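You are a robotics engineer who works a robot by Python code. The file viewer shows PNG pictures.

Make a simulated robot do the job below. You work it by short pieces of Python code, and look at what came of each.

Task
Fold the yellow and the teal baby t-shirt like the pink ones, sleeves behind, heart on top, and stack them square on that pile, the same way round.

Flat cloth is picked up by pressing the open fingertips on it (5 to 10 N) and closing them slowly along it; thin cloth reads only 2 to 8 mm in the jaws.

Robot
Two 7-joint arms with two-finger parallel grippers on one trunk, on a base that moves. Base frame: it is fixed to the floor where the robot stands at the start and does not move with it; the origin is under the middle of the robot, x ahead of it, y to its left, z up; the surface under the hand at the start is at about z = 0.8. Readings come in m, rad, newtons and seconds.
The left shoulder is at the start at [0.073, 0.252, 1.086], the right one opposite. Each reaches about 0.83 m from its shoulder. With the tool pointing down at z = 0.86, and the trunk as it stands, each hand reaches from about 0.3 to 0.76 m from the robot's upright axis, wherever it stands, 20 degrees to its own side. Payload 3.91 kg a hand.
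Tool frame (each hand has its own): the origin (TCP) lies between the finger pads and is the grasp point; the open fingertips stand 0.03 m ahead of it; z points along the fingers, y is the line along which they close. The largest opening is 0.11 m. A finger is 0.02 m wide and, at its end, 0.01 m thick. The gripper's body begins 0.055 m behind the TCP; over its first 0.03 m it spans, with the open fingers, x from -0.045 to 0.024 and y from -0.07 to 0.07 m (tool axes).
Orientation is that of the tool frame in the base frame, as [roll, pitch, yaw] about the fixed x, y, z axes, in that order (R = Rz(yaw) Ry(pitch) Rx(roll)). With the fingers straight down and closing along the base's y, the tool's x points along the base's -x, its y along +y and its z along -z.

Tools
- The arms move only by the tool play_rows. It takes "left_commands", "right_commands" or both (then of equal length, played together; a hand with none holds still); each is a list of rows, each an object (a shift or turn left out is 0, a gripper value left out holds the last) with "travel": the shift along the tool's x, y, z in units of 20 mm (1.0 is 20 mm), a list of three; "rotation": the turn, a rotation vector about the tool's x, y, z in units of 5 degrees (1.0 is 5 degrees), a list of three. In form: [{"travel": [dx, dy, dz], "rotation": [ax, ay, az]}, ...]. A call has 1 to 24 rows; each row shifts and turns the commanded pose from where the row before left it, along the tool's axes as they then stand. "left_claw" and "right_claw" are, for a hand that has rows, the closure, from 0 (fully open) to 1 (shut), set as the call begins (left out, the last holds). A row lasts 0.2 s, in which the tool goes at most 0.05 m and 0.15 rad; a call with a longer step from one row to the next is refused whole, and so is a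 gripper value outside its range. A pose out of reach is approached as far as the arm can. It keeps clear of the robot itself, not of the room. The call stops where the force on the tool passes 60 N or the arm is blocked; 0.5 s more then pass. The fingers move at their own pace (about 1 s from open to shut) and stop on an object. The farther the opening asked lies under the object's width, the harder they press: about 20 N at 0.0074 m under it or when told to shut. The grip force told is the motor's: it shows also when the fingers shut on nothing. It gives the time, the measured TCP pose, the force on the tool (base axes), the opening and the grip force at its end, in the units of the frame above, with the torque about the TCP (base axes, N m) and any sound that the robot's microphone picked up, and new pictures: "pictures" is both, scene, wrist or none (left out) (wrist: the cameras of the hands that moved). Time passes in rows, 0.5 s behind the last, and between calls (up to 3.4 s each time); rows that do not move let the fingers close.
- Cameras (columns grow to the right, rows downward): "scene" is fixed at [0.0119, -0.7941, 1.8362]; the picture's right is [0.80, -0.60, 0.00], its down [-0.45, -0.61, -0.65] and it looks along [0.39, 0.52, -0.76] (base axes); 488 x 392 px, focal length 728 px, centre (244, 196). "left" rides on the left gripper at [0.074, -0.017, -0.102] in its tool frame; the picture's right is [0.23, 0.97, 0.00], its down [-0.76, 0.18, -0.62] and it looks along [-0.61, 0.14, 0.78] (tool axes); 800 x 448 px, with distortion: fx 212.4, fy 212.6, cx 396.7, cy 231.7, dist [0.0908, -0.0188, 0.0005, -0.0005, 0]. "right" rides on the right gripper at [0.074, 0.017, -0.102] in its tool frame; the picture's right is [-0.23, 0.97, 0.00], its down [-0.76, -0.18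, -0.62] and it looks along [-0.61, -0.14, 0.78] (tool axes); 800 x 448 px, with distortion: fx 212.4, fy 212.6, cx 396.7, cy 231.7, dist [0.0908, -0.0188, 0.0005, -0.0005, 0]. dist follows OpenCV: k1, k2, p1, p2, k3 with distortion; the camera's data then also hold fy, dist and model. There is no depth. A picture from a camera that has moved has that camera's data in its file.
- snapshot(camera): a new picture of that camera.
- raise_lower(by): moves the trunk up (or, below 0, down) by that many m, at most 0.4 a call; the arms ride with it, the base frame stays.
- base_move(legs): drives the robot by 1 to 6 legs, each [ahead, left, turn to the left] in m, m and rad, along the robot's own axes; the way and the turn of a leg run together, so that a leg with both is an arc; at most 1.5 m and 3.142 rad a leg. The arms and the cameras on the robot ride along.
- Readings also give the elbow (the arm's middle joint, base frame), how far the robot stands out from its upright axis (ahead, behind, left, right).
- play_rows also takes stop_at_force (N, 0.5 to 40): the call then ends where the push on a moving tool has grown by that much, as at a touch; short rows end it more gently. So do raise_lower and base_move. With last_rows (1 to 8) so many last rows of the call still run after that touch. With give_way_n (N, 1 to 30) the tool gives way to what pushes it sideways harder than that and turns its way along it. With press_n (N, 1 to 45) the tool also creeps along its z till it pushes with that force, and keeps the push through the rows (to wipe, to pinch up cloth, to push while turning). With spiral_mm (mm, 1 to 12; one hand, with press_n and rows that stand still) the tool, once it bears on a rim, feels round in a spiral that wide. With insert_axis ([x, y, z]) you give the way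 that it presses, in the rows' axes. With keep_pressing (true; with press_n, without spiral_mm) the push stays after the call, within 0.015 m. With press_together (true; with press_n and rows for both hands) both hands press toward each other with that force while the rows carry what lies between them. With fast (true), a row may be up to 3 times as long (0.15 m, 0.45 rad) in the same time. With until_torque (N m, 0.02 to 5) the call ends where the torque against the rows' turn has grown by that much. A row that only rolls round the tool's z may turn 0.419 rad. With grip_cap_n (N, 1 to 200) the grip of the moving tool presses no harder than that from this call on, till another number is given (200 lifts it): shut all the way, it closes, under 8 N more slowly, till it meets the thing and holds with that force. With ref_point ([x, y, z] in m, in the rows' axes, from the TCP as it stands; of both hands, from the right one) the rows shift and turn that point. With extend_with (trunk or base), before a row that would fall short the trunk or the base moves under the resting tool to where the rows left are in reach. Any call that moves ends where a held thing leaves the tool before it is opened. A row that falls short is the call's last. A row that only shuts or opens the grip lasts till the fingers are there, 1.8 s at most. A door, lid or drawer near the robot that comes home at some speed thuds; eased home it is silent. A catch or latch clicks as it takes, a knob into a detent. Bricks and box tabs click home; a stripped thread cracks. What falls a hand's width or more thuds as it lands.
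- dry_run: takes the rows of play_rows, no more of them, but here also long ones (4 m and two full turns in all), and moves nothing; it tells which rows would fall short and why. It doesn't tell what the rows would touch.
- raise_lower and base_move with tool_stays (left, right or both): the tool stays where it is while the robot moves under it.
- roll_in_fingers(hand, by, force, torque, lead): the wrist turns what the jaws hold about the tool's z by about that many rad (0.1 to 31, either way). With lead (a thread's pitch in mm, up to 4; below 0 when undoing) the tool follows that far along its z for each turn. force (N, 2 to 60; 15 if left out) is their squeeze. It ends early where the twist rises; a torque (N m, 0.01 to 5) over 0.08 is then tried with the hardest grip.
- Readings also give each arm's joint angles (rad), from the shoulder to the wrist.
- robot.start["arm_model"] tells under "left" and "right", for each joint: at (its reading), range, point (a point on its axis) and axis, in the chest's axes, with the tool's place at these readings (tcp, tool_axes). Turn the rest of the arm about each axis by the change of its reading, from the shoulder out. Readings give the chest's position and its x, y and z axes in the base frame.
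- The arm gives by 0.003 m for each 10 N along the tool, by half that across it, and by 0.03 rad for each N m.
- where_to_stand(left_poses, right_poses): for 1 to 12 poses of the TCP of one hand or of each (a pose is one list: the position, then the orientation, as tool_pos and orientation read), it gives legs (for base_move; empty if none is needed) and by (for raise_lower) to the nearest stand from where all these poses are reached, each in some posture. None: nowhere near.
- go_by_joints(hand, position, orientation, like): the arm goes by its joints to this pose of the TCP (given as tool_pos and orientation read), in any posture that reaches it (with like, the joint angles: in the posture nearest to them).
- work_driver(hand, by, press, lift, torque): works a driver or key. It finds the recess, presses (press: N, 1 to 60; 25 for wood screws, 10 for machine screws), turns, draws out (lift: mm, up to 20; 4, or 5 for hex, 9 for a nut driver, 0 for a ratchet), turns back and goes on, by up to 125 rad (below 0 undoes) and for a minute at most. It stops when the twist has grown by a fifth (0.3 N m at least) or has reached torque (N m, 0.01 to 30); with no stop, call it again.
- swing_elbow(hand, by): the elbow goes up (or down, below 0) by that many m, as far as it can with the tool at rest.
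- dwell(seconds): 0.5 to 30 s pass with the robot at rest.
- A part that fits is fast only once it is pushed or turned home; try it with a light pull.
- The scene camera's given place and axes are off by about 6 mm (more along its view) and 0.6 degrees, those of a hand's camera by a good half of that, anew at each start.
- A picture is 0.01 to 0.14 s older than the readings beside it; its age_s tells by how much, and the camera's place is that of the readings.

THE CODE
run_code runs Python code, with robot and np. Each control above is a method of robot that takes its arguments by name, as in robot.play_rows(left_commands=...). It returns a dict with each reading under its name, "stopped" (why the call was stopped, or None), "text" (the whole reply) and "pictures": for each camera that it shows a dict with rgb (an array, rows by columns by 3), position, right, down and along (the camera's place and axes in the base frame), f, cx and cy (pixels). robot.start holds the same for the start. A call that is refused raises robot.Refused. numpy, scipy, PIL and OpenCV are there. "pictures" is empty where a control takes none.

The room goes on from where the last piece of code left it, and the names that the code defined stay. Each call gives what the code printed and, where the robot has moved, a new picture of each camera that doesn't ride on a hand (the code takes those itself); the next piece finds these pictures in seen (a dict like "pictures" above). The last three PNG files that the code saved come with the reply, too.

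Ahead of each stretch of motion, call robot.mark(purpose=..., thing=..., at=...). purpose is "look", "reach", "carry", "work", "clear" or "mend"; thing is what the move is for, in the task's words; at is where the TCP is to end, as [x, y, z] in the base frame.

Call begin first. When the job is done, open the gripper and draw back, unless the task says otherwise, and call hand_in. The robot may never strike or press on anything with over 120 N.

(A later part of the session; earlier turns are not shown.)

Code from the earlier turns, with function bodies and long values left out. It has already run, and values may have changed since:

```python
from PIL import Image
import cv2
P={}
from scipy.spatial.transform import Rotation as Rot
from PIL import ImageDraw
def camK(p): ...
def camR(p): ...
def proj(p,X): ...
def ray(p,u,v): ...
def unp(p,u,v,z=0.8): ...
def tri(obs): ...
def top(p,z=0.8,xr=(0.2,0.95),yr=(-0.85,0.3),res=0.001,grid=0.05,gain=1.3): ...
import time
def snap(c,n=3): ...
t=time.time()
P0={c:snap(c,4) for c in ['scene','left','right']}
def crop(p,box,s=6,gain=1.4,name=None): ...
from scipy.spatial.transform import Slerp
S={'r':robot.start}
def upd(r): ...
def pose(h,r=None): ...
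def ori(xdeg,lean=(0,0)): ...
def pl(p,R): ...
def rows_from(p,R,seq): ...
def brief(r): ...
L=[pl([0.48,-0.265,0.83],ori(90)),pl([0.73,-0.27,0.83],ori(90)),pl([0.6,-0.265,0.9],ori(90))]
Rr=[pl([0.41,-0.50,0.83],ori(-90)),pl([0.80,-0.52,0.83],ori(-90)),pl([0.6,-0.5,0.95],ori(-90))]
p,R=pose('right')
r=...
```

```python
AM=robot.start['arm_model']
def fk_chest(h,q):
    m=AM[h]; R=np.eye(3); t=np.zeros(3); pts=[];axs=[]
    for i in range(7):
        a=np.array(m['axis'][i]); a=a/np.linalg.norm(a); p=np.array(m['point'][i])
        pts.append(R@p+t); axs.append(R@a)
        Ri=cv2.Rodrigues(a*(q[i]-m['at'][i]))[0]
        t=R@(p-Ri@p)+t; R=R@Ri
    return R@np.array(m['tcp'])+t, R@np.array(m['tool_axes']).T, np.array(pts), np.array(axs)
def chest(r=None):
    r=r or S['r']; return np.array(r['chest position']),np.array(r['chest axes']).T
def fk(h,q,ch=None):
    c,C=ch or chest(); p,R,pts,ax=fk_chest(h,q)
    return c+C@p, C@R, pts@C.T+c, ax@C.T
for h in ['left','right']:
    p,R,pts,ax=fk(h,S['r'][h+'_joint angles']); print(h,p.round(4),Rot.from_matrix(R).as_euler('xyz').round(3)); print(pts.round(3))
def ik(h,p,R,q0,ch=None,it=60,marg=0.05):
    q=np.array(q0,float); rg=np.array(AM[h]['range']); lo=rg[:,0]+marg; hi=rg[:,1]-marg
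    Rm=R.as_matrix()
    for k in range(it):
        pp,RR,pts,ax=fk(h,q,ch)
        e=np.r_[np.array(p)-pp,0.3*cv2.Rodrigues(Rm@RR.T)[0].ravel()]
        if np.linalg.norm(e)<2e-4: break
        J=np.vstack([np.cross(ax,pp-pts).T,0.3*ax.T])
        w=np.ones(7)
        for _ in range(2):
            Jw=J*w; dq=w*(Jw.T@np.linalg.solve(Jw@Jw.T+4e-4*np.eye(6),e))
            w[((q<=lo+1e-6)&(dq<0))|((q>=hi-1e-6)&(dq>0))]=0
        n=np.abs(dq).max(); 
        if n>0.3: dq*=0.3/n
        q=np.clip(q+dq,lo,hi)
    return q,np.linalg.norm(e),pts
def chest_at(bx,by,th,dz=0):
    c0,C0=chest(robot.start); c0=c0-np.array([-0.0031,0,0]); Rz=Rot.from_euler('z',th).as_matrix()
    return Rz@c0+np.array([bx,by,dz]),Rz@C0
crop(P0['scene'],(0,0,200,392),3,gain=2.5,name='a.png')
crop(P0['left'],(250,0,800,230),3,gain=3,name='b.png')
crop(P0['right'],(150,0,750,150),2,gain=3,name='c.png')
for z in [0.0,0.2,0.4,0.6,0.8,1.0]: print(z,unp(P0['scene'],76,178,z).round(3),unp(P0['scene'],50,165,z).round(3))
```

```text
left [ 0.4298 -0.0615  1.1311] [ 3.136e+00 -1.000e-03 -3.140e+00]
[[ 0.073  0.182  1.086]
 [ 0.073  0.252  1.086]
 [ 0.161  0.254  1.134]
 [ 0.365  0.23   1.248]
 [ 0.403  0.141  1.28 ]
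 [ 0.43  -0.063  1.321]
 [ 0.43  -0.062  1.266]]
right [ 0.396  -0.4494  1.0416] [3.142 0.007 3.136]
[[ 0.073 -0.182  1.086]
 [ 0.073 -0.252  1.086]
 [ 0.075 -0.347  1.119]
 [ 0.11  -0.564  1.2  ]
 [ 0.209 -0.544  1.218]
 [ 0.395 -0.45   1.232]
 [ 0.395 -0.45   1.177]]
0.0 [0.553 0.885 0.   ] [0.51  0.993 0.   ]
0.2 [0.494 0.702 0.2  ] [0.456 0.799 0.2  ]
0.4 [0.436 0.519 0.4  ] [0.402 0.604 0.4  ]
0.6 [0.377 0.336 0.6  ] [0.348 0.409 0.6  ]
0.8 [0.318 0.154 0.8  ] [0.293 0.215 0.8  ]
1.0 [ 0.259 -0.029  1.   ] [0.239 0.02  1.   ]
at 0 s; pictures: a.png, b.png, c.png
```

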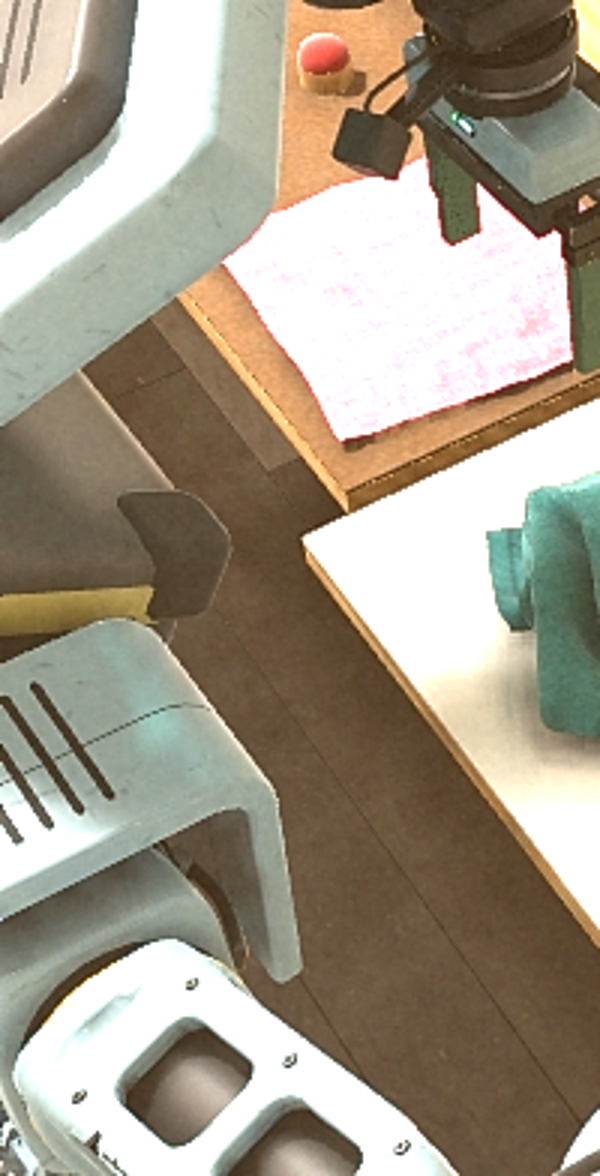

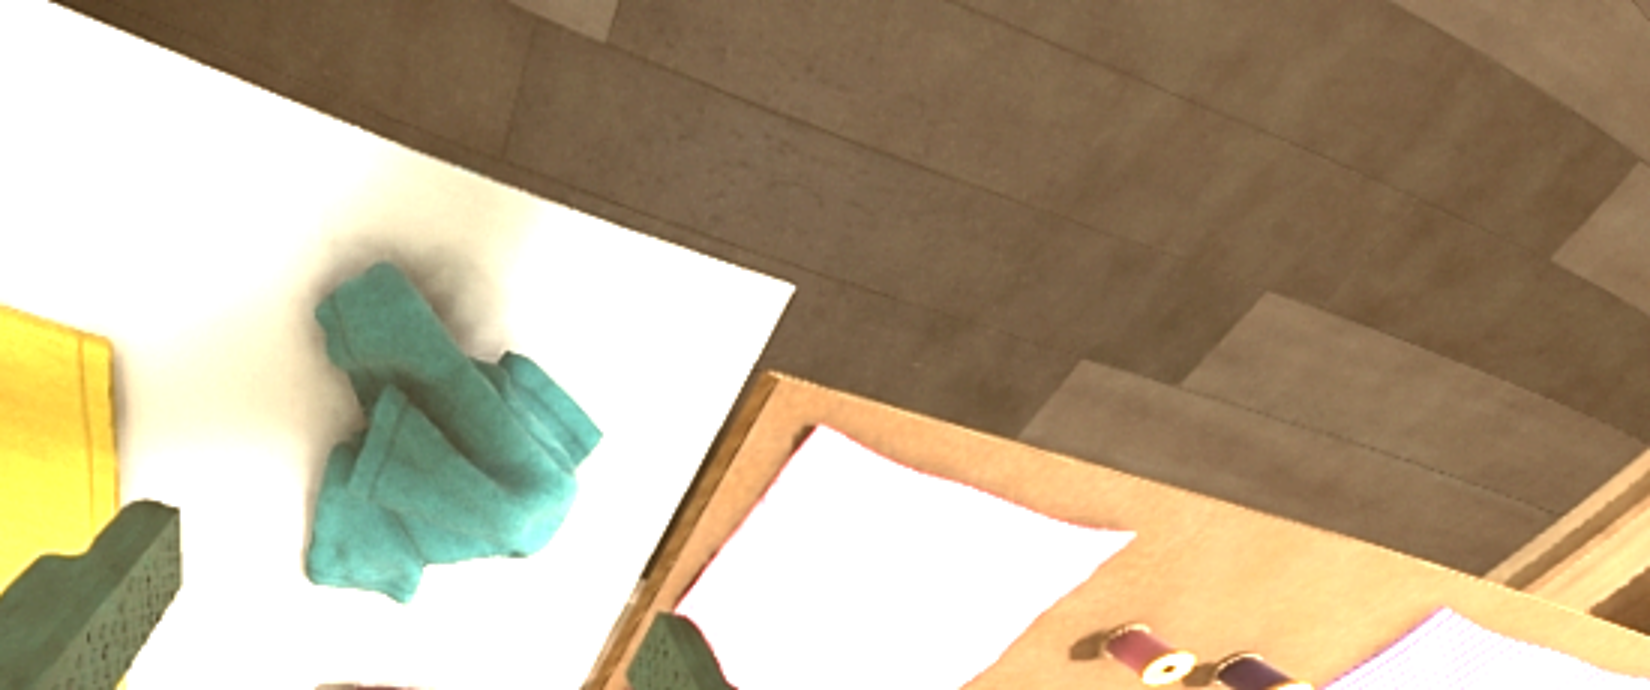

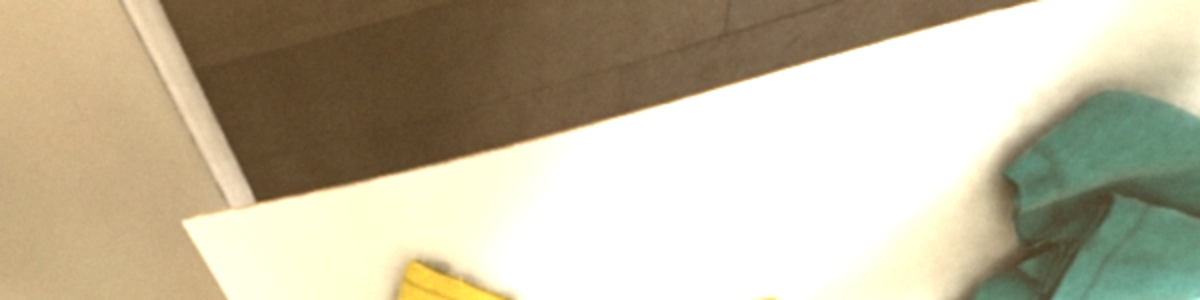

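```python
def path(keys,n=None,step=0.035,rstep=0.13,ease=True):
    """keys: list of (p,R); smooth spline through the keys, returns function of s in 0..1 and the least number of rows"""
    from scipy.interpolate import PchipInterpolator
    ps=np.array([k[0] for k in keys],float); Rs=Rot.concatenate([k[1] for k in keys])
    d=[max(np.linalg.norm(ps[i+1]-ps[i])/step,(Rs[i].inv()*Rs[i+1]).magnitude()/rstep,1e-3) for i in range(len(ps)-1)]
    s=np.r_[0,np.cumsum(d)]; tot=s[-1]; s=s/tot
    f=PchipInterpolator(s,ps); g=Slerp(s,Rs)
    return (lambda t:(f(np.clip(t,0,1)),g(float(np.clip(t,0,1))))),tot
def easef(n):
    v=np.minimum(np.minimum(np.arange(1,n+1),np.arange(n,0,-1))/2.5,1.0); return np.cumsum(v)/v.sum()
def simpath(h,seq,q,ch):
    out=[]
    for p,R in seq:
        q,e,pts=ik(h,p,R,q,ch); out.append((q,e,pts))
    return out
def test(bx,by,th,KL,KR,verbose=True):
    ch=chest_at(bx,by,th)
    for h,K in [('left',KL),('right',KR)]:
        q=np.array(S['r'][h+'_joint angles']); p,R,_,_=fk(h,q,ch); cur=(p,Rot.from_matrix(R))
        for k in K:
            f,tot=path([cur,k]); n=int(tot)+2
            o=simpath(h,[f(t) for t in np.linspace(0,1,n)[1:]],q,ch); q=o[-1][0]; cur=k
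            print(h,np.round(k[0],2),'err %.3f max %.3f'%(o[-1][1],max(x[1] for x in o)),q.round(2),'elb',o[-1][2][3].round(2))
KL=[([0.495,-0.265,0.83],ori(90)),([0.575,-0.265,0.84],ori(90,(30,0))),([0.72,-0.27,0.83],ori(90)),([0.63,-0.27,0.84],ori(90,(30,180))),([0.655,-0.27,0.83],ori(0,(15,0))),([0.655,-0.58,0.85],ori(0,(15,0)))]
KR=[([0.42,-0.50,0.83],ori(-90)),([0.645,-0.5,0.84],ori(-90,(30,0))),([0.79,-0.52,0.83],ori(-90)),([0.57,-0.52,0.84],ori(-90,(30,180))),([0.555,-0.27,0.83],ori(180,(15,180))),([0.555,-0.58,0.85],ori(180,(15,180)))]
test(0.12,-0.28,0,KL,KR)
```

```text
left [ 0.5  -0.26  0.83] err 0.000 max 0.000 [ 2.08  0.29 -1.75  2.04  1.46 -1.41  0.19] elb [0.52 0.04 1.07]
left [ 0.57 -0.26  0.84] err 0.000 max 0.000 [ 1.99  0.19 -1.65  1.36  1.96 -1.65 -0.4 ] elb [0.53 0.01 1.05]
left [ 0.72 -0.27  0.83] err 0.000 max 0.000 [ 2.06  0.08 -1.72  1.07  1.61 -1.41 -0.58] elb [ 0.53 -0.03  1.07]
left [ 0.63 -0.27  0.84] err 0.000 max 0.000 [ 2.2   0.23 -1.91  1.89  1.01 -1.32  0.23] elb [0.53 0.02 1.11]
left [ 0.66 -0.27  0.83] err 0.000 max 0.000 [ 2.1   0.1  -1.8   1.17  1.89 -1.49 -2.12] elb [ 0.53 -0.02  1.08]
left [ 0.66 -0.58  0.85] err 0.137 max 0.137 [ 2.07 -0.35 -1.73  0.78  1.86 -1.35 -1.9 ] elb [ 0.49 -0.17  1.04]
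right [ 0.42 -0.5   0.83] err 0.030 max 0.030 [-0.61  2.32  0.8   2.46  1.45 -1.08 -0.02] elb [ 0.43 -0.76  1.17]
right [ 0.64 -0.5   0.84] err 0.021 max 0.021 [-1.1   2.52  1.45  1.38  1.91 -1.74 -0.8 ] elb [ 0.48 -0.7   1.06]
right [ 0.79 -0.52  0.83] err 0.044 max 0.044 [-1.1   2.52  1.49  1.26  1.55 -1.36 -0.93] elb [ 0.48 -0.7   1.06]
right [ 0.57 -0.52  0.84] err 0.000 max 0.012 [-1.1   2.08  1.33  2.39  0.79 -1.31 -0.09] elb [ 0.38 -0.81  1.07]
right [ 0.56 -0.27  0.83] err 0.111 max 0.181 [-1.1   2.52  1.72  2.23  1.03 -1.57  1.59] elb [ 0.48 -0.7   1.06]
right [ 0.56 -0.58  0.85] err 0.000 max 0.079 [-1.05  1.92  1.4   2.3   1.2  -1.32  1.13] elb [ 0.34 -0.83  1.08]
at 0 s; pictures: none, as the robot has not moved
```

```python
def iks(h,p,R,ch,n=60,seed=0):
    rng=np.random.default_rng(seed); rg=np.array(AM[h]['range']); out=[]
    for i in range(n):
        q0=rng.uniform(rg[:,0],rg[:,1]); q,e,pts=ik(h,p,R,q0,ch,it=80)
        if e<1e-3: out.append((q,pts[3]))
    return out
ch=chest_at(0.12,-0.28,0)
for q,e in sorted(iks('right',[0.45,-0.5,0.93],ori(-90),ch),key=lambda t:t[0][0]): 
    if q[0]>0.5: print(q.round(2),e.round(2))
```

```text
at 0 s; pictures: none, as the robot has not moved
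```

```python
for tgt,R in [([0.45,-0.5,0.93],ori(-90)),([0.65,-0.5,0.85],ori(-90))]:
    sol=iks('right',tgt,R,ch,n=120); print(tgt,len(sol))
    for q,e in sorted(sol,key=lambda t:t[0][0])[::max(1,len(sol)//14)]: print(q.round(2),e.round(2))
for h in ['left','right']:
    p,R,pts,ax=fk_chest(h,np.zeros(7)); print(h,p.round(3));print(R.round(2));print(pts.round(3));print(ax.round(2))
```

```text
[0.45, -0.5, 0.93] 0
[0.65, -0.5, 0.85] 51
[-1.02  2.39  1.41  1.75  1.56 -1.42 -0.58] [ 0.46 -0.74  1.09]
[-0.67  2.5   0.92  1.75 -1.34  1.12  2.53] [ 0.47 -0.71  1.17]
[-0.65  2.52  0.89  1.75 -1.31  1.09  2.52] [ 0.47 -0.71  1.17]
[-0.65  2.52  0.89  1.75  1.83 -1.09 -0.62] [ 0.47 -0.71  1.17]
[-0.65  2.52  0.89  1.75  1.83 -1.09 -0.62] [ 0.47 -0.71  1.17]
[-0.65  2.52  0.89  1.75 -1.31  1.09  2.52] [ 0.47 -0.71  1.17]
[-0.65  2.52  0.89  1.75  1.83 -1.09 -0.62] [ 0.47 -0.71  1.17]
[ 1.49  0.6  -0.84  1.75 -2.04  1.96  2.43] [ 0.44 -0.7   0.94]
[ 1.49  0.61 -0.85  1.75  1.11 -1.95 -0.71] [ 0.44 -0.7   0.94]
[ 1.51  0.62 -0.87  1.75  1.13 -1.94 -0.7 ] [ 0.44 -0.71  0.94]
[ 1.53  0.63 -0.91  1.75  1.15 -1.91 -0.68] [ 0.44 -0.71  0.95]
[ 1.63  0.68 -1.05  1.75 -1.91  1.82  2.49] [ 0.45 -0.72  0.97]
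[ 1.73  0.72 -1.2   1.75  1.31 -1.73 -0.62] [ 0.45 -0.73  1.  ]
[ 1.91  0.76 -1.44  1.75 -1.71  1.59  2.55] [ 0.45 -0.74  1.04]
[ 2.14  0.75 -1.75  1.75  1.56 -1.41 -0.58] [ 0.46 -0.74  1.09]
[ 2.41  0.67 -2.13  1.75  1.76 -1.17 -0.6 ] [ 0.46 -0.72  1.15]
[ 2.62  0.51 -2.47  1.75  2.   -0.93 -0.69] [ 0.47 -0.68  1.21]
left [ 0.02   0.252 -0.83 ]
[[-1. -0. -0.]
 [-0.  1. -0.]
 [-0. -0. -1.]]
[[ 0.02   0.182  0.   ]
 [ 0.02   0.252  0.   ]
 [ 0.02   0.252 -0.1  ]
 [ 0.05   0.252 -0.333]
 [ 0.02   0.252 -0.431]
 [ 0.02   0.252 -0.64 ]
 [ 0.02   0.252 -0.695]]
[[ 0. -1.  0.]
 [ 1.  0. -0.]
 [ 0.  0.  1.]
 [ 0. -1.  0.]
 [ 0.  0.  1.]
 [-0. -1.  0.]
 [ 0.  0.  1.]]
right [ 0.02  -0.252 -0.83 ]
[[-1. -0.  0.]
 [-0.  1. -0.]
 [-0. -0. -1.]]
[[ 0.02  -0.182  0.   ]
 [ 0.02  -0.252  0.   ]
 [ 0.02  -0.252 -0.1  ]
 [ 0.05  -0.252 -0.333]
 [ 0.02  -0.252 -0.431]
 [ 0.02  -0.252 -0.64 ]
 [ 0.02  -0.252 -0.695]]
[[ 0. -1.  0.]
 [-1.  0. -0.]
 [ 0. -0. -1.]
 [ 0. -1.  0.]
 [ 0. -0. -1.]
 [ 0. -1.  0.]
 [ 0. -0. -1.]]
at 0 s; pictures: none, as the robot has not moved
```

```python
robot.mark(purpose='reach',thing='yellow baby t-shirt',at=[0.42,-0.50,0.95])
r=upd(robot.base_move(legs=[[0.053,-0.28,0.0]])); brief(r)
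P1={c:snap(c,2) for c in ['left','right']}
top(P1['left'],z=0.797,xr=(0.3,0.9),yr=(-0.7,0.15),res=0.0007).save('a.png')
top(P1['right'],z=0.797,xr=(0.3,0.9),yr=(-0.7,0.15),res=0.0007).save('b.png')
print(r['text'])
q,e,pts=ik('right',[0.43,-0.50,0.95],ori(-90),[2.1,1.0,-1.75,2.3,1.56,-1.4,-0.3]); print(q.round(2),e,pts.round(2))
```

```text
t 3.8 stopped None base [0.0528, -0.2784, -0.008] out [0.48, 0.31, 0.31, 0.64]
left [ 0.4808 -0.3428  1.1313] [3.136 0.    3.138] F [0.0, 0.1, -0.1] w 0.11 g 0.1 elb [0.427, -0.0539, 1.23] q [2.534, 0.014, -1.368, 1.389, 1.969, -1.841, 1.477]
right [ 0.4443 -0.7304  1.0417] [-3.141  0.005  3.131] F [0.0, 0.1, 0.3] w 0.11 g 0.1 elb [0.1579, -0.844, 1.2002] q [0.466, 1.901, 0.293, 1.97, 1.957, -1.63, 0.478]
time: 3.8
left_tool_pos: [0.4808, -0.3428, 1.1313]
left_orientation: [3.136, 0.0, 3.138]
left_contact_force: [0.0, 0.1, -0.1]
left_moment: [0.0, 0.0, 0.0]
left_width: 0.11
left_grasp_force: 0.1
left_joint angles: [2.534, 0.014, -1.368, 1.389, 1.969, -1.841, 1.477]
left_elbow: [0.427, -0.0539, 1.23]
right_tool_pos: [0.4443, -0.7304, 1.0417]
right_orientation: [-3.141, 0.005, 3.131]
right_contact_force: [0.0, 0.1, 0.3]
right_moment: [-0.01, 0.01, 0.0]
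right_width: 0.11
right_grasp_force: 0.1
right_joint angles: [0.466, 1.901, 0.293, 1.97, 1.957, -1.63, 0.478]
right_elbow: [0.1579, -0.844, 1.2002]
trunk travel left (down, up): [-0.351, 0.164]
robot x, y, heading: [0.0528, -0.2784, -0.008]
stands out: [0.48, 0.31, 0.31, 0.64]
chest position: [0.107, -0.279, 1.0968]
chest axes: [[0.86, -0.0057, -0.5103], [0.0063, 1.0, -0.0004], [0.5102, -0.0029, 0.86]]
[ 2.32  0.98 -1.62  2.31  1.75 -1.59 -0.24] 2.5919064682998597e-06 [[ 0.12 -0.46  1.09]
 [ 0.12 -0.53  1.09]
 [ 0.18 -0.61  1.1 ]
 [ 0.33 -0.79  1.13]
 [ 0.38 -0.7   1.14]
 [ 0.43 -0.5   1.14]
 [ 0.43 -0.5   1.09]]
at 4 s; pictures: scene, a.png, b.png
```

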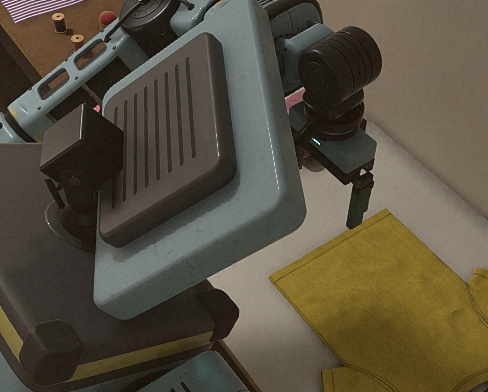

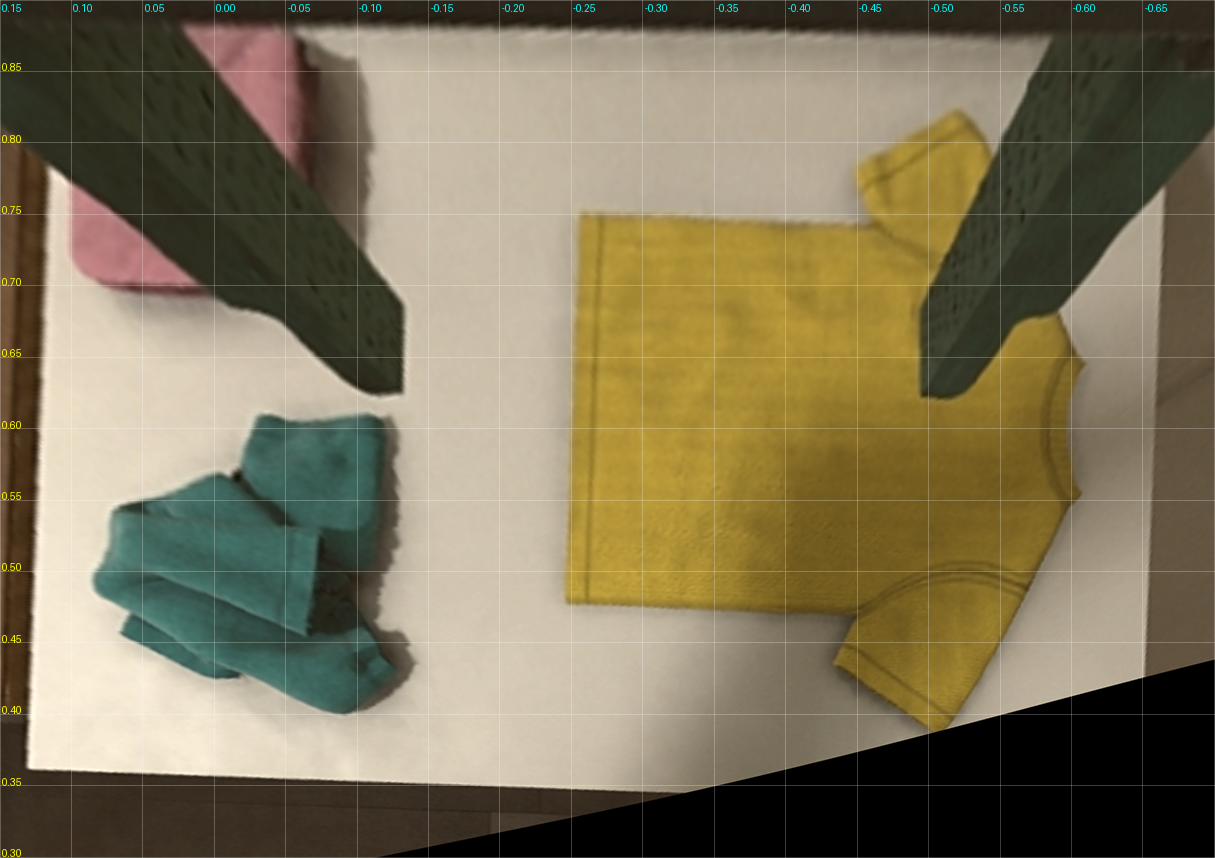

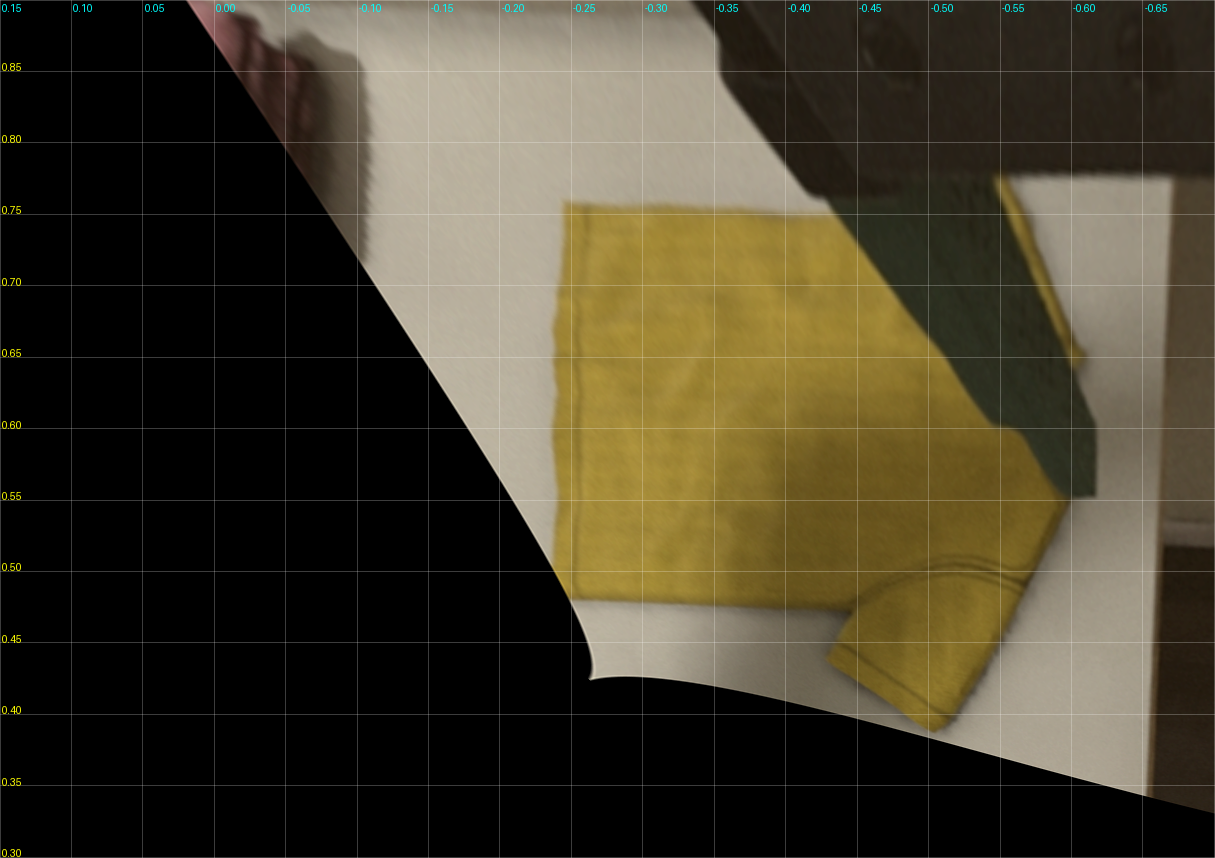

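```python
def cl(w): return float(np.clip(1-w/0.11,0,1))
def plan(L=None,R=None,step=0.035,rstep=0.125,n=None,ease=True):
    fs={};tot=1
    for h,K in [('left',L),('right',R)]:
        if K is not None:
            fs[h],t=path([pose(h)]+list(K),step=step,rstep=rstep); tot=max(tot,t)
    if n is None: n=int(np.ceil(tot+(1.2 if ease else 0)))
    while True:
        ts=easef(n) if ease else np.arange(1,n+1)/n
        seqs={h:[f(t) for t in ts] for h,f in fs.items()}
        rows={h:rows_from(*pose(h),seqs[h]) for h in seqs}
        if all(np.linalg.norm(x['travel'])*0.02<0.049 and np.radians(np.linalg.norm(x['rotation'])*5)<0.148 for h in rows for x in rows[h]): break
        n+=1
    return rows,seqs
def dry(L=None,R=None,**k):
    rows,seqs=plan(L,R,**k); n=len(next(iter(rows.values())))
    if n>24:
        rows={h:rows_from(*pose(h),[seqs[h][i] for i in np.linspace(0,n-1,24).round().astype(int)]) for h in seqs}
    r=robot.dry_run(**{h+'_commands':rows[h] for h in rows}); print(n,'rows;',r['text'])
def move(L=None,R=None,lw=None,rw=None,step=0.035,rstep=0.125,n=None,ease=True,hold=0,quiet=False,**kw):
    rows,seqs=plan(L,R,step,rstep,n,ease)
    for h in rows: rows[h]+=[{'travel':[0,0,0],'rotation':[0,0,0]}]*hold
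    N=len(next(iter(rows.values()))); k=int(np.ceil(N/24)); sz=int(np.ceil(N/k))
    for i in range(0,N,sz):
        a={h+'_commands':rows[h][i:i+sz] for h in rows}
        if i==0:
            if lw is not None: a['left_claw']=cl(lw)
            if rw is not None: a['right_claw']=cl(rw)
        r=upd(robot.play_rows(**a,**kw))
        if r['stopped']: break
    if not quiet: brief(r)
    return r
def look(tag='',z=0.797,xr=(0.3,0.9),yr=(-0.7,0.15),res=0.0007,cams=('left','right'),raw=False,gain=1.3):
    Q={c:snap(c,2) for c in cams}
    for c in cams:
        if raw: crop(Q[c],(0,0,800,448),2,gain=gain,name=f'{c}.png')
        else: top(Q[c],z=z,xr=xr,yr=yr,res=res,gain=gain).save(f'{c}.png')
    return Q
O=np.array([0.614,-0.252]); U=np.array([0.9993,-0.037]); V=np.array([-0.037,-0.9993]); A0=-2.1
def sh(u,v,z): return np.r_[O+u*U+v*V,z]
gl=sh(-0.112,0.017,0.93); gr=sh(-0.185,0.245,0.95); print(gl,gr)
robot.mark(purpose='reach',thing='yellow baby t-shirt, near hem corner',at=list(sh(-0.112,0.017,0.83)))
dry(L=[(gl,ori(90+A0))])
move(L=[(gl,ori(90+A0))],lw=0.036)
robot.mark(purpose='reach',thing='yellow baby t-shirt, near sleeve',at=list(sh(-0.185,0.245,0.83)))
Rg=ori(-90+A0-10)
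q,e,pts=ik('right',gr,Rg,[2.3,1.0,-1.65,2.3,1.7,-1.55,-0.3]); print(q.round(2),e)
r=upd(robot.go_by_joints(hand='right',position=list(gr),orientation=list(Rg.as_euler('xyz')),like=list(q))); brief(r)
Q=look(xr=(0.33,0.7),yr=(-0.65,-0.15),res=0.0005)
```

```text
[ 0.5014494 -0.2648441  0.93     ] [ 0.4200645 -0.4899835  0.95     ]
15 rows; every row is in reach
t 7.1 stopped None base [0.0529, -0.2787, -0.008] out [0.51, 0.31, 0.37, 0.64]
left [ 0.502  -0.2655  0.9301] [-3.138e+00 -3.000e-03  1.532e+00] F [0.1, -0.1, 0.1] w 0.0364 g 0.0 elb [0.4529, 0.0379, 1.1042] q [2.154, 0.295, -1.527, 1.794, 1.632, -1.62, -0.101]
right [ 0.4445 -0.7313  1.0412] [-3.141  0.005  3.131] F [0.1, 0.4, 0.1] w 0.11 g 0.1 elb [0.158, -0.844, 1.2011] q [0.464, 1.901, 0.293, 1.972, 1.957, -1.628, 0.478]
[ 2.34  0.95 -1.63  2.34  1.76 -1.57  0.02] 6.500062428035161e-05
t 11.8 stopped None base [0.0529, -0.2787, -0.008] out [0.51, 0.31, 0.37, 0.57]
left [ 0.502  -0.2657  0.9306] [-3.138e+00 -3.000e-03  1.536e+00] F [0.0, 0.2, 0.0] w 0.0364 g 0.1 elb [0.4529, 0.0379, 1.1042] q [2.159, 0.295, -1.525, 1.794, 1.635, -1.621, -0.098]
right [ 0.4198 -0.4901  0.9503] [-3.138e+00  1.000e-03 -1.784e+00] F [0.1, -0.1, 0.3] w 0.11 g 0.0 elb [0.3329, -0.7869, 1.137] q [2.353, 0.951, -1.642, 2.346, 1.759, -1.562, 0.024]
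at 12 s; pictures: scene, left.png, right.png
```

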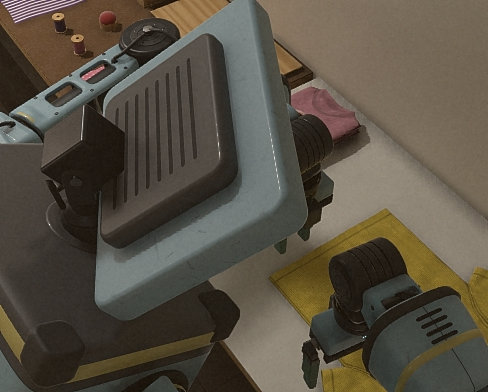

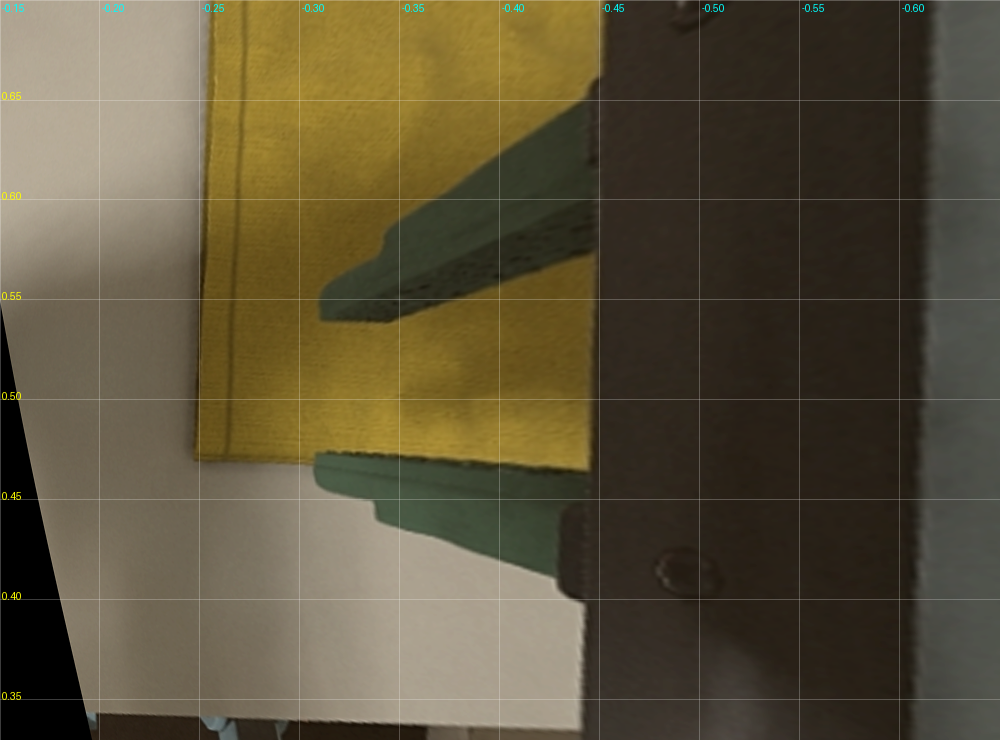

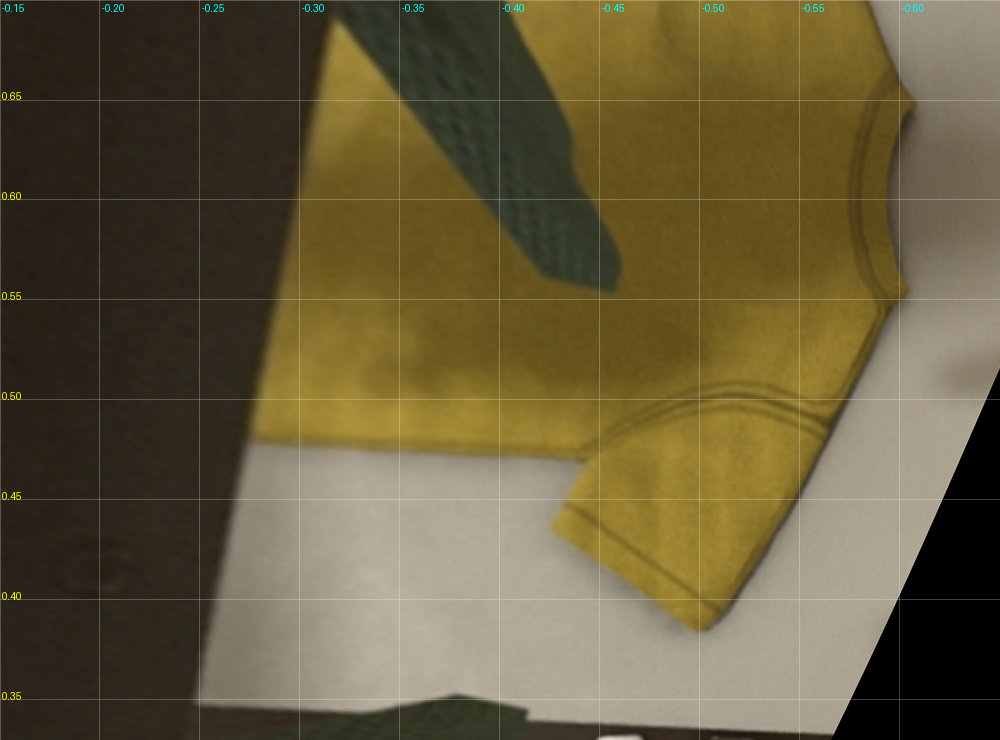

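```python
def fingers(h,r=None):
    r=r or S['r']; p,R=pose(h,r); w=r[h+'_width']; out=[]
    for s in [-1,1]:
        out.append([p+R.apply([x,s*y,0.03]) for x,y in [(-.01,w/2),(.01,w/2),(.01,w/2+.01),(-.01,w/2+.01)]])
    return np.array(out)
def overlay(h,p,box,s=5,name=None,gain=1.8,pts=()):
    im=crop(p,box,s,gain); d=ImageDraw.Draw(im)
    for f in fingers(h):
        uv=(proj(p,f)+0.5-np.array(box[:2]))*s
        d.polygon([tuple(x) for x in uv],outline=(255,0,0))
    for X in pts:
        u,v=(proj(p,X)+0.5-np.array(box[:2]))*s; d.ellipse([u-3,v-3,u+3,v+3],outline=(0,255,255))
    if name: im.save(name)
overlay('left',Q['left'],(290,100,530,260),5,'a.png')
overlay('right',Q['right'],(270,100,550,260),5,'b.png')
```

```text
at 12 s; pictures: a.png, b.png
```

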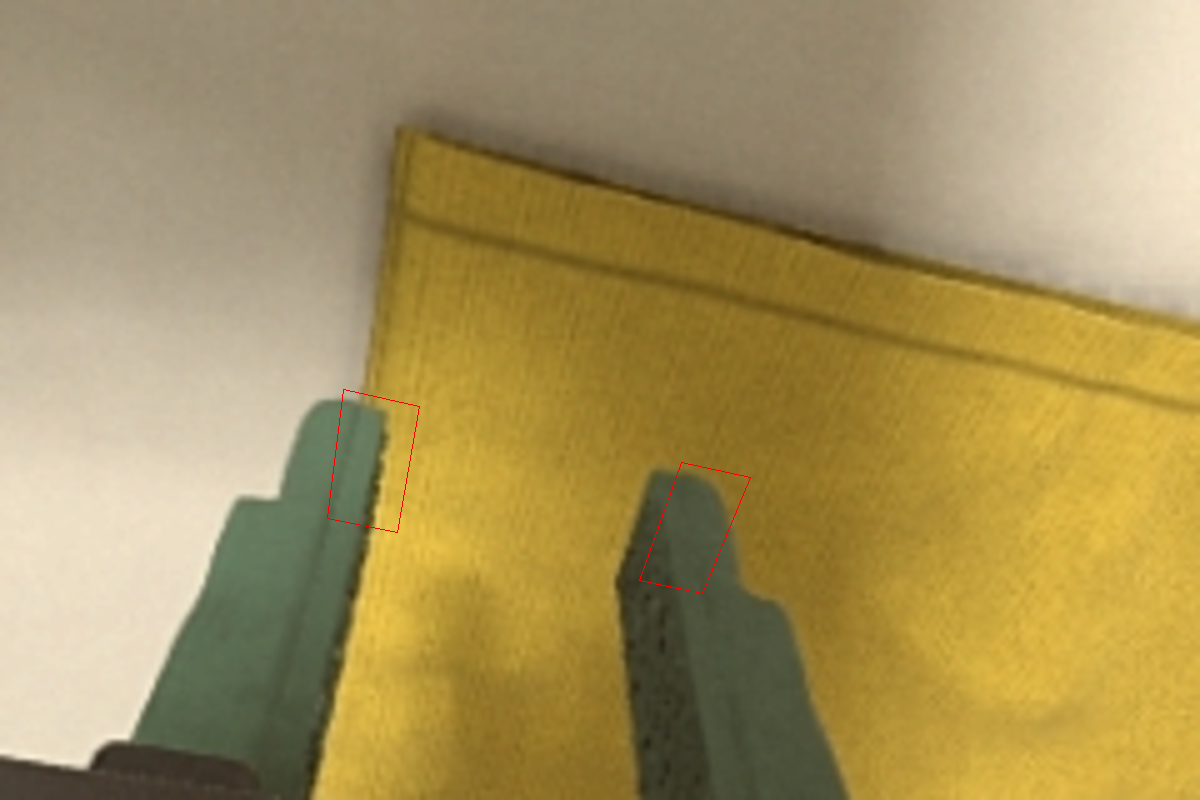

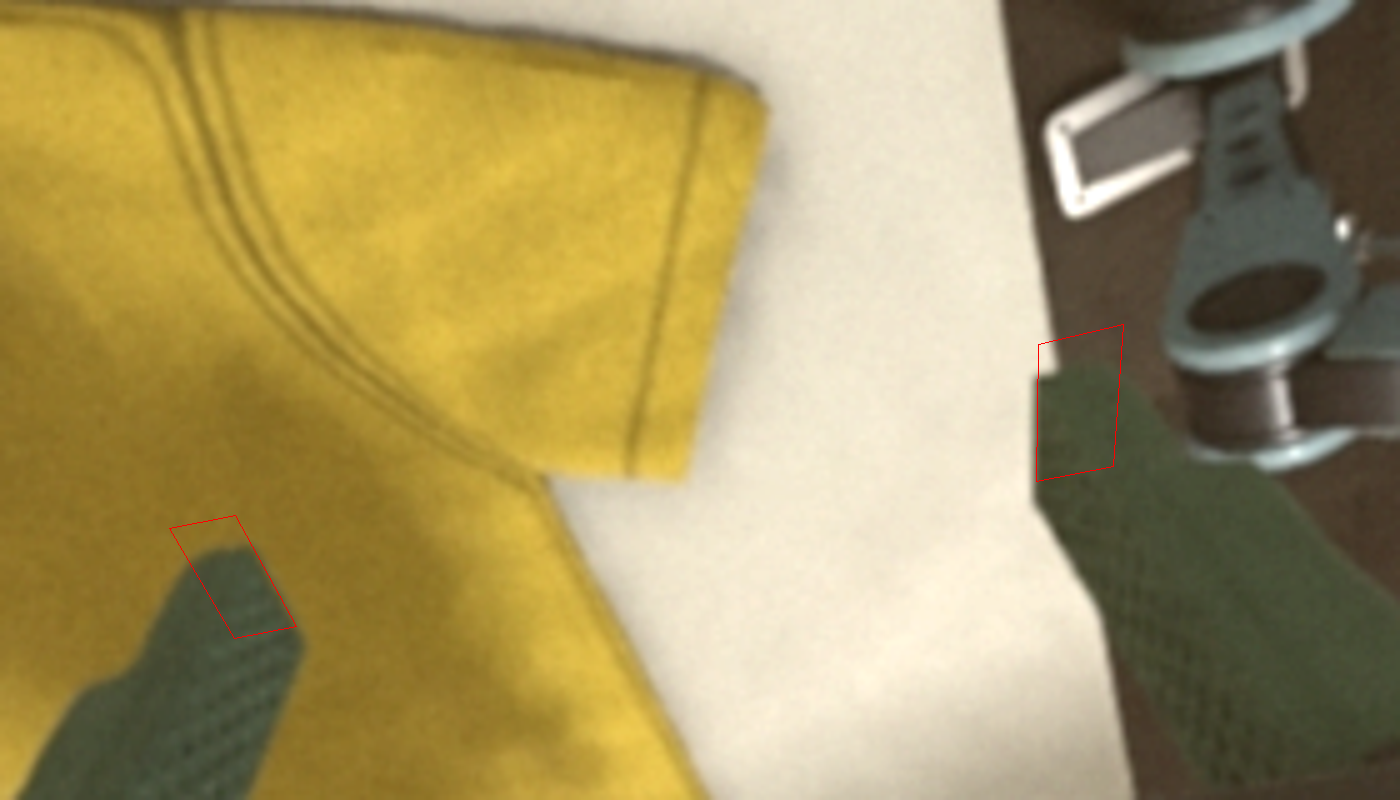

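```python
COR={'left':np.array([0.0005,0.004,0]),'right':np.array([0.004,0,0])}
def snap(c,n=2):
    rs=[robot.snapshot(camera=c) for _ in range(n)]
    ps=[r['pictures'][c] for r in rs]
    p=dict(ps[-1]); p['rgb']=np.mean([q['rgb'].astype(float) for q in ps],0).round().astype(np.uint8)
    if c in COR: p['position']=p['position']+pose(c)[1].apply(COR[c])
    return p
robot.mark(purpose='reach',thing='yellow baby t-shirt, near hem corner and sleeve',at=[0.418,-0.499,0.83])
move(L=[([0.498,-0.264,0.843],ori(90+A0))],R=[([0.418,-0.499,0.843],ori(-90+A0))],rw=0.036,step=0.025)
Q={c:snap(c) for c in ['left','right']}
overlay('left',Q['left'],(280,60,530,260),5,'a.png')
overlay('right',Q['right'],(280,60,530,260),5,'b.png')
```

```text
t 13.5 stopped None base [0.0529, -0.2787, -0.008] out [0.5, 0.31, 0.38, 0.58]
left [ 0.4978 -0.2641  0.8428] [3.138e+00 2.000e-03 1.536e+00] F [-0.1, 0.1, -0.1] w 0.0364 g 0.0 elb [0.4521, 0.04, 1.0581] q [2.023, 0.302, -1.641, 1.81, 1.468, -1.496, -0.086]
right [ 0.4176 -0.4988  0.8421] [ 3.137e+00 -3.000e-03 -1.604e+00] F [0.2, 0.5, 0.6] w 0.036 g 0.1 elb [0.334, -0.7908, 1.0851] q [2.128, 0.967, -1.801, 2.351, 1.433, -1.414, -0.152]
at 13 s; pictures: scene, a.png, b.png
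```

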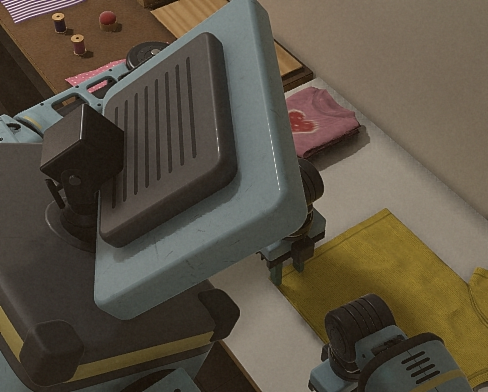

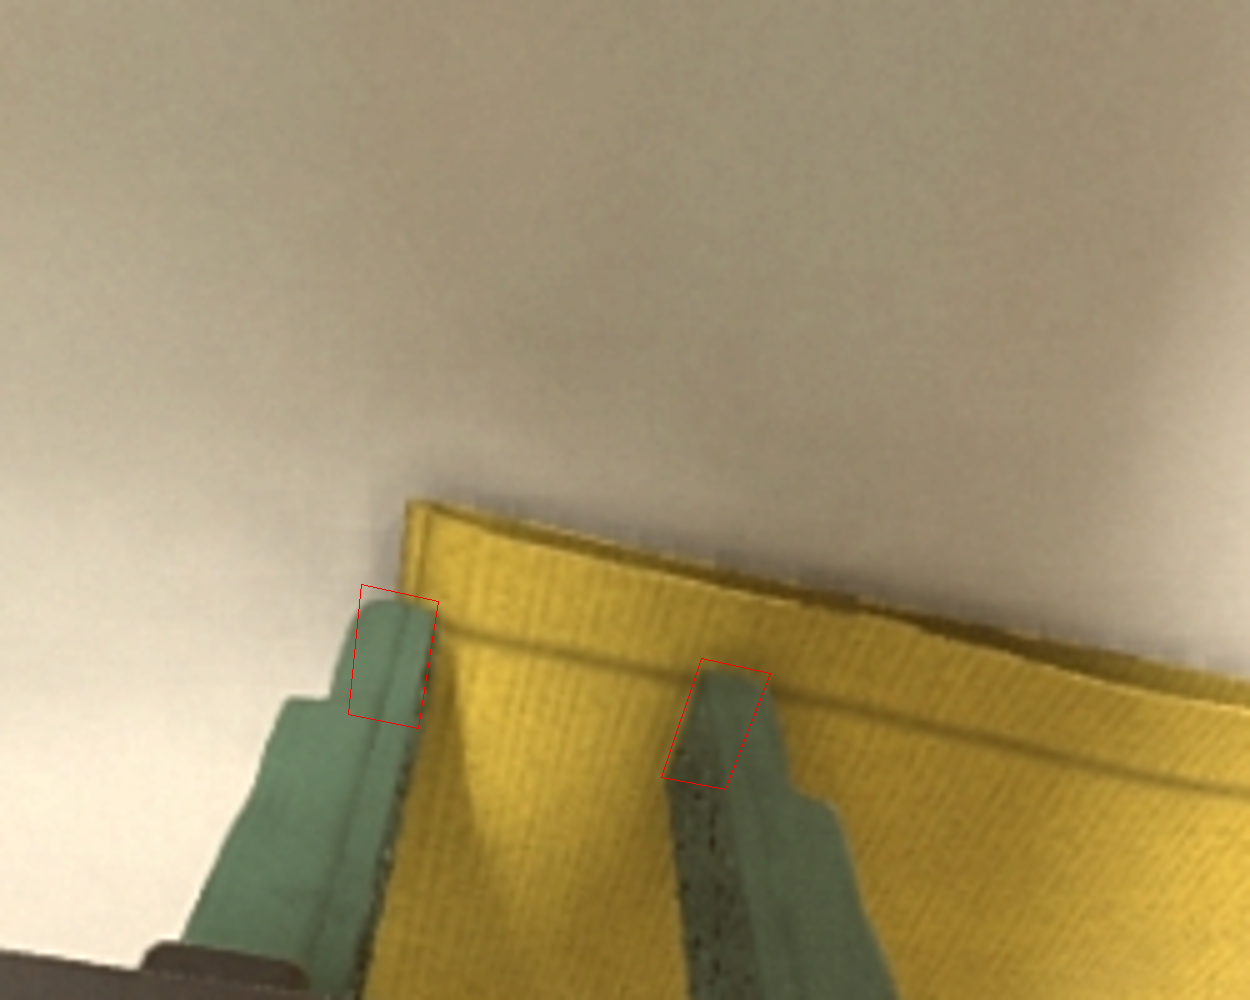

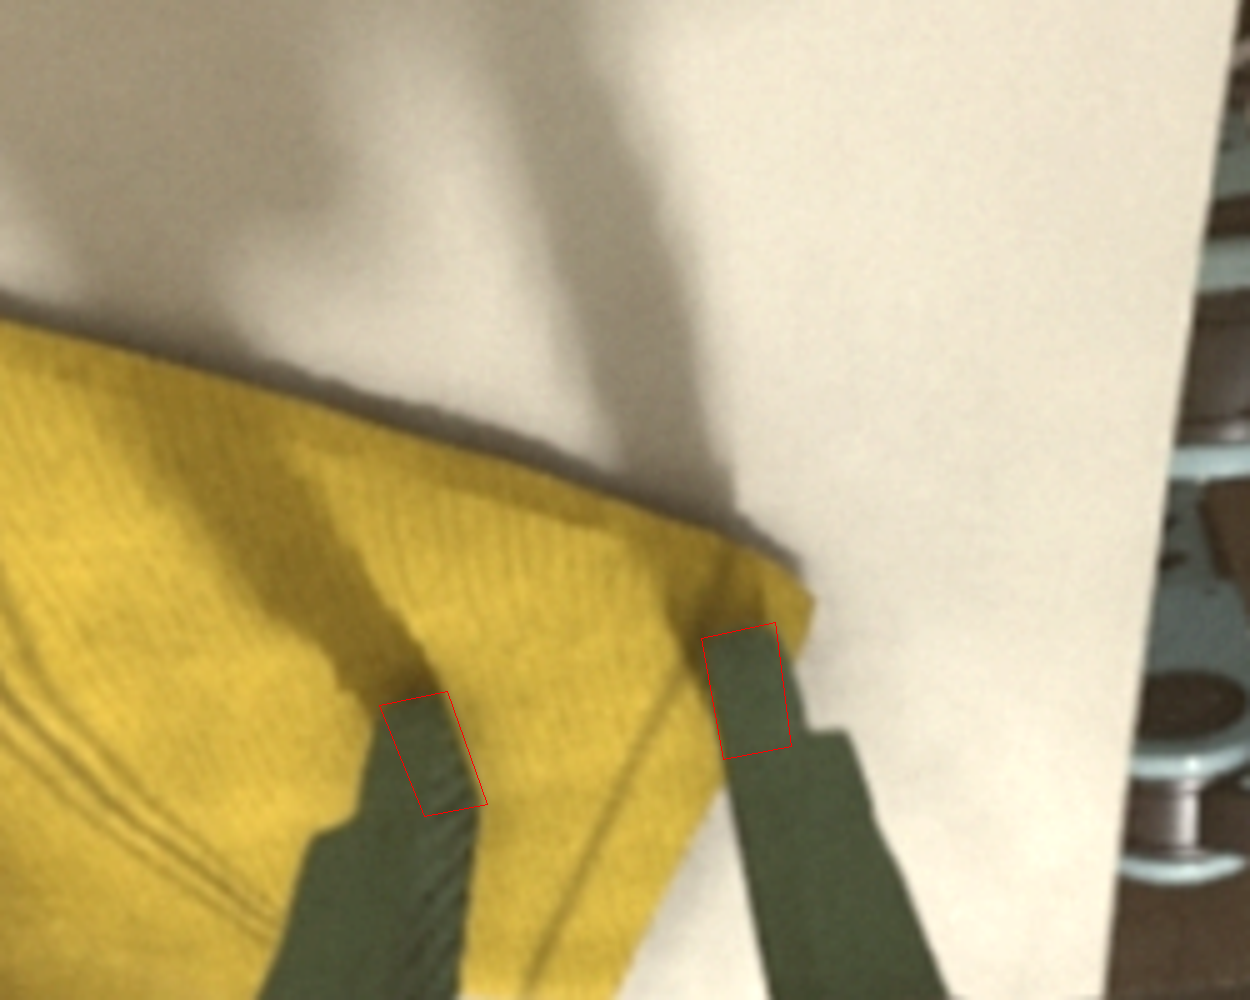

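```python
Z={'travel':[0,0,0],'rotation':[0,0,0]}
robot.mark(purpose='work',thing='yellow baby t-shirt, pinch near side',at=[0.418,-0.499,0.828])
t=time.time()
r=upd(robot.play_rows(left_commands=[Z]*2,right_commands=[Z]*2,press_n=7)); brief(r); print(time.time()-t)
print(r['text'][:300])
Q={c:snap(c,1) for c in ['left','right']}
overlay('left',Q['left'],(280,60,530,260),5,'a.png')
overlay('right',Q['right'],(280,60,530,260),5,'b.png')
```

```text
t 14.3 stopped None base [0.0529, -0.2787, -0.008] out [0.5, 0.31, 0.38, 0.58]
left [ 0.4978 -0.264   0.8376] [3.138e+00 2.000e-03 1.536e+00] F [0.0, -0.1, 0.0] w 0.0364 g 0.2 elb [0.4522, 0.04, 1.0551] q [2.014, 0.302, -1.646, 1.806, 1.457, -1.491, -0.087]
right [ 0.4175 -0.499   0.8385] [ 3.138e+00 -3.000e-03 -1.604e+00] F [0.1, 0.9, 0.3] w 0.036 g 0.1 elb [0.334, -0.7911, 1.0831] q [2.119, 0.967, -1.806, 2.349, 1.421, -1.41, -0.15]
4.018770217895508
time: 14.3
left_tool_pos: [0.4978, -0.264, 0.8376]
left_orientation: [3.138, 0.002, 1.536]
left_contact_force: [0.0, -0.1, 0.0]
left_mean force: [-0.02, -0.08, 0.02]
left_moment: [0.03, 0.01, 0.01]
left_width: 0.0364
left_grasp_force: 0.2
left_joint angles: [2.014, 0.302, -1.646, 1.806, 1.457, -1.49
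at 14 s; pictures: scene, a.png, b.png
```

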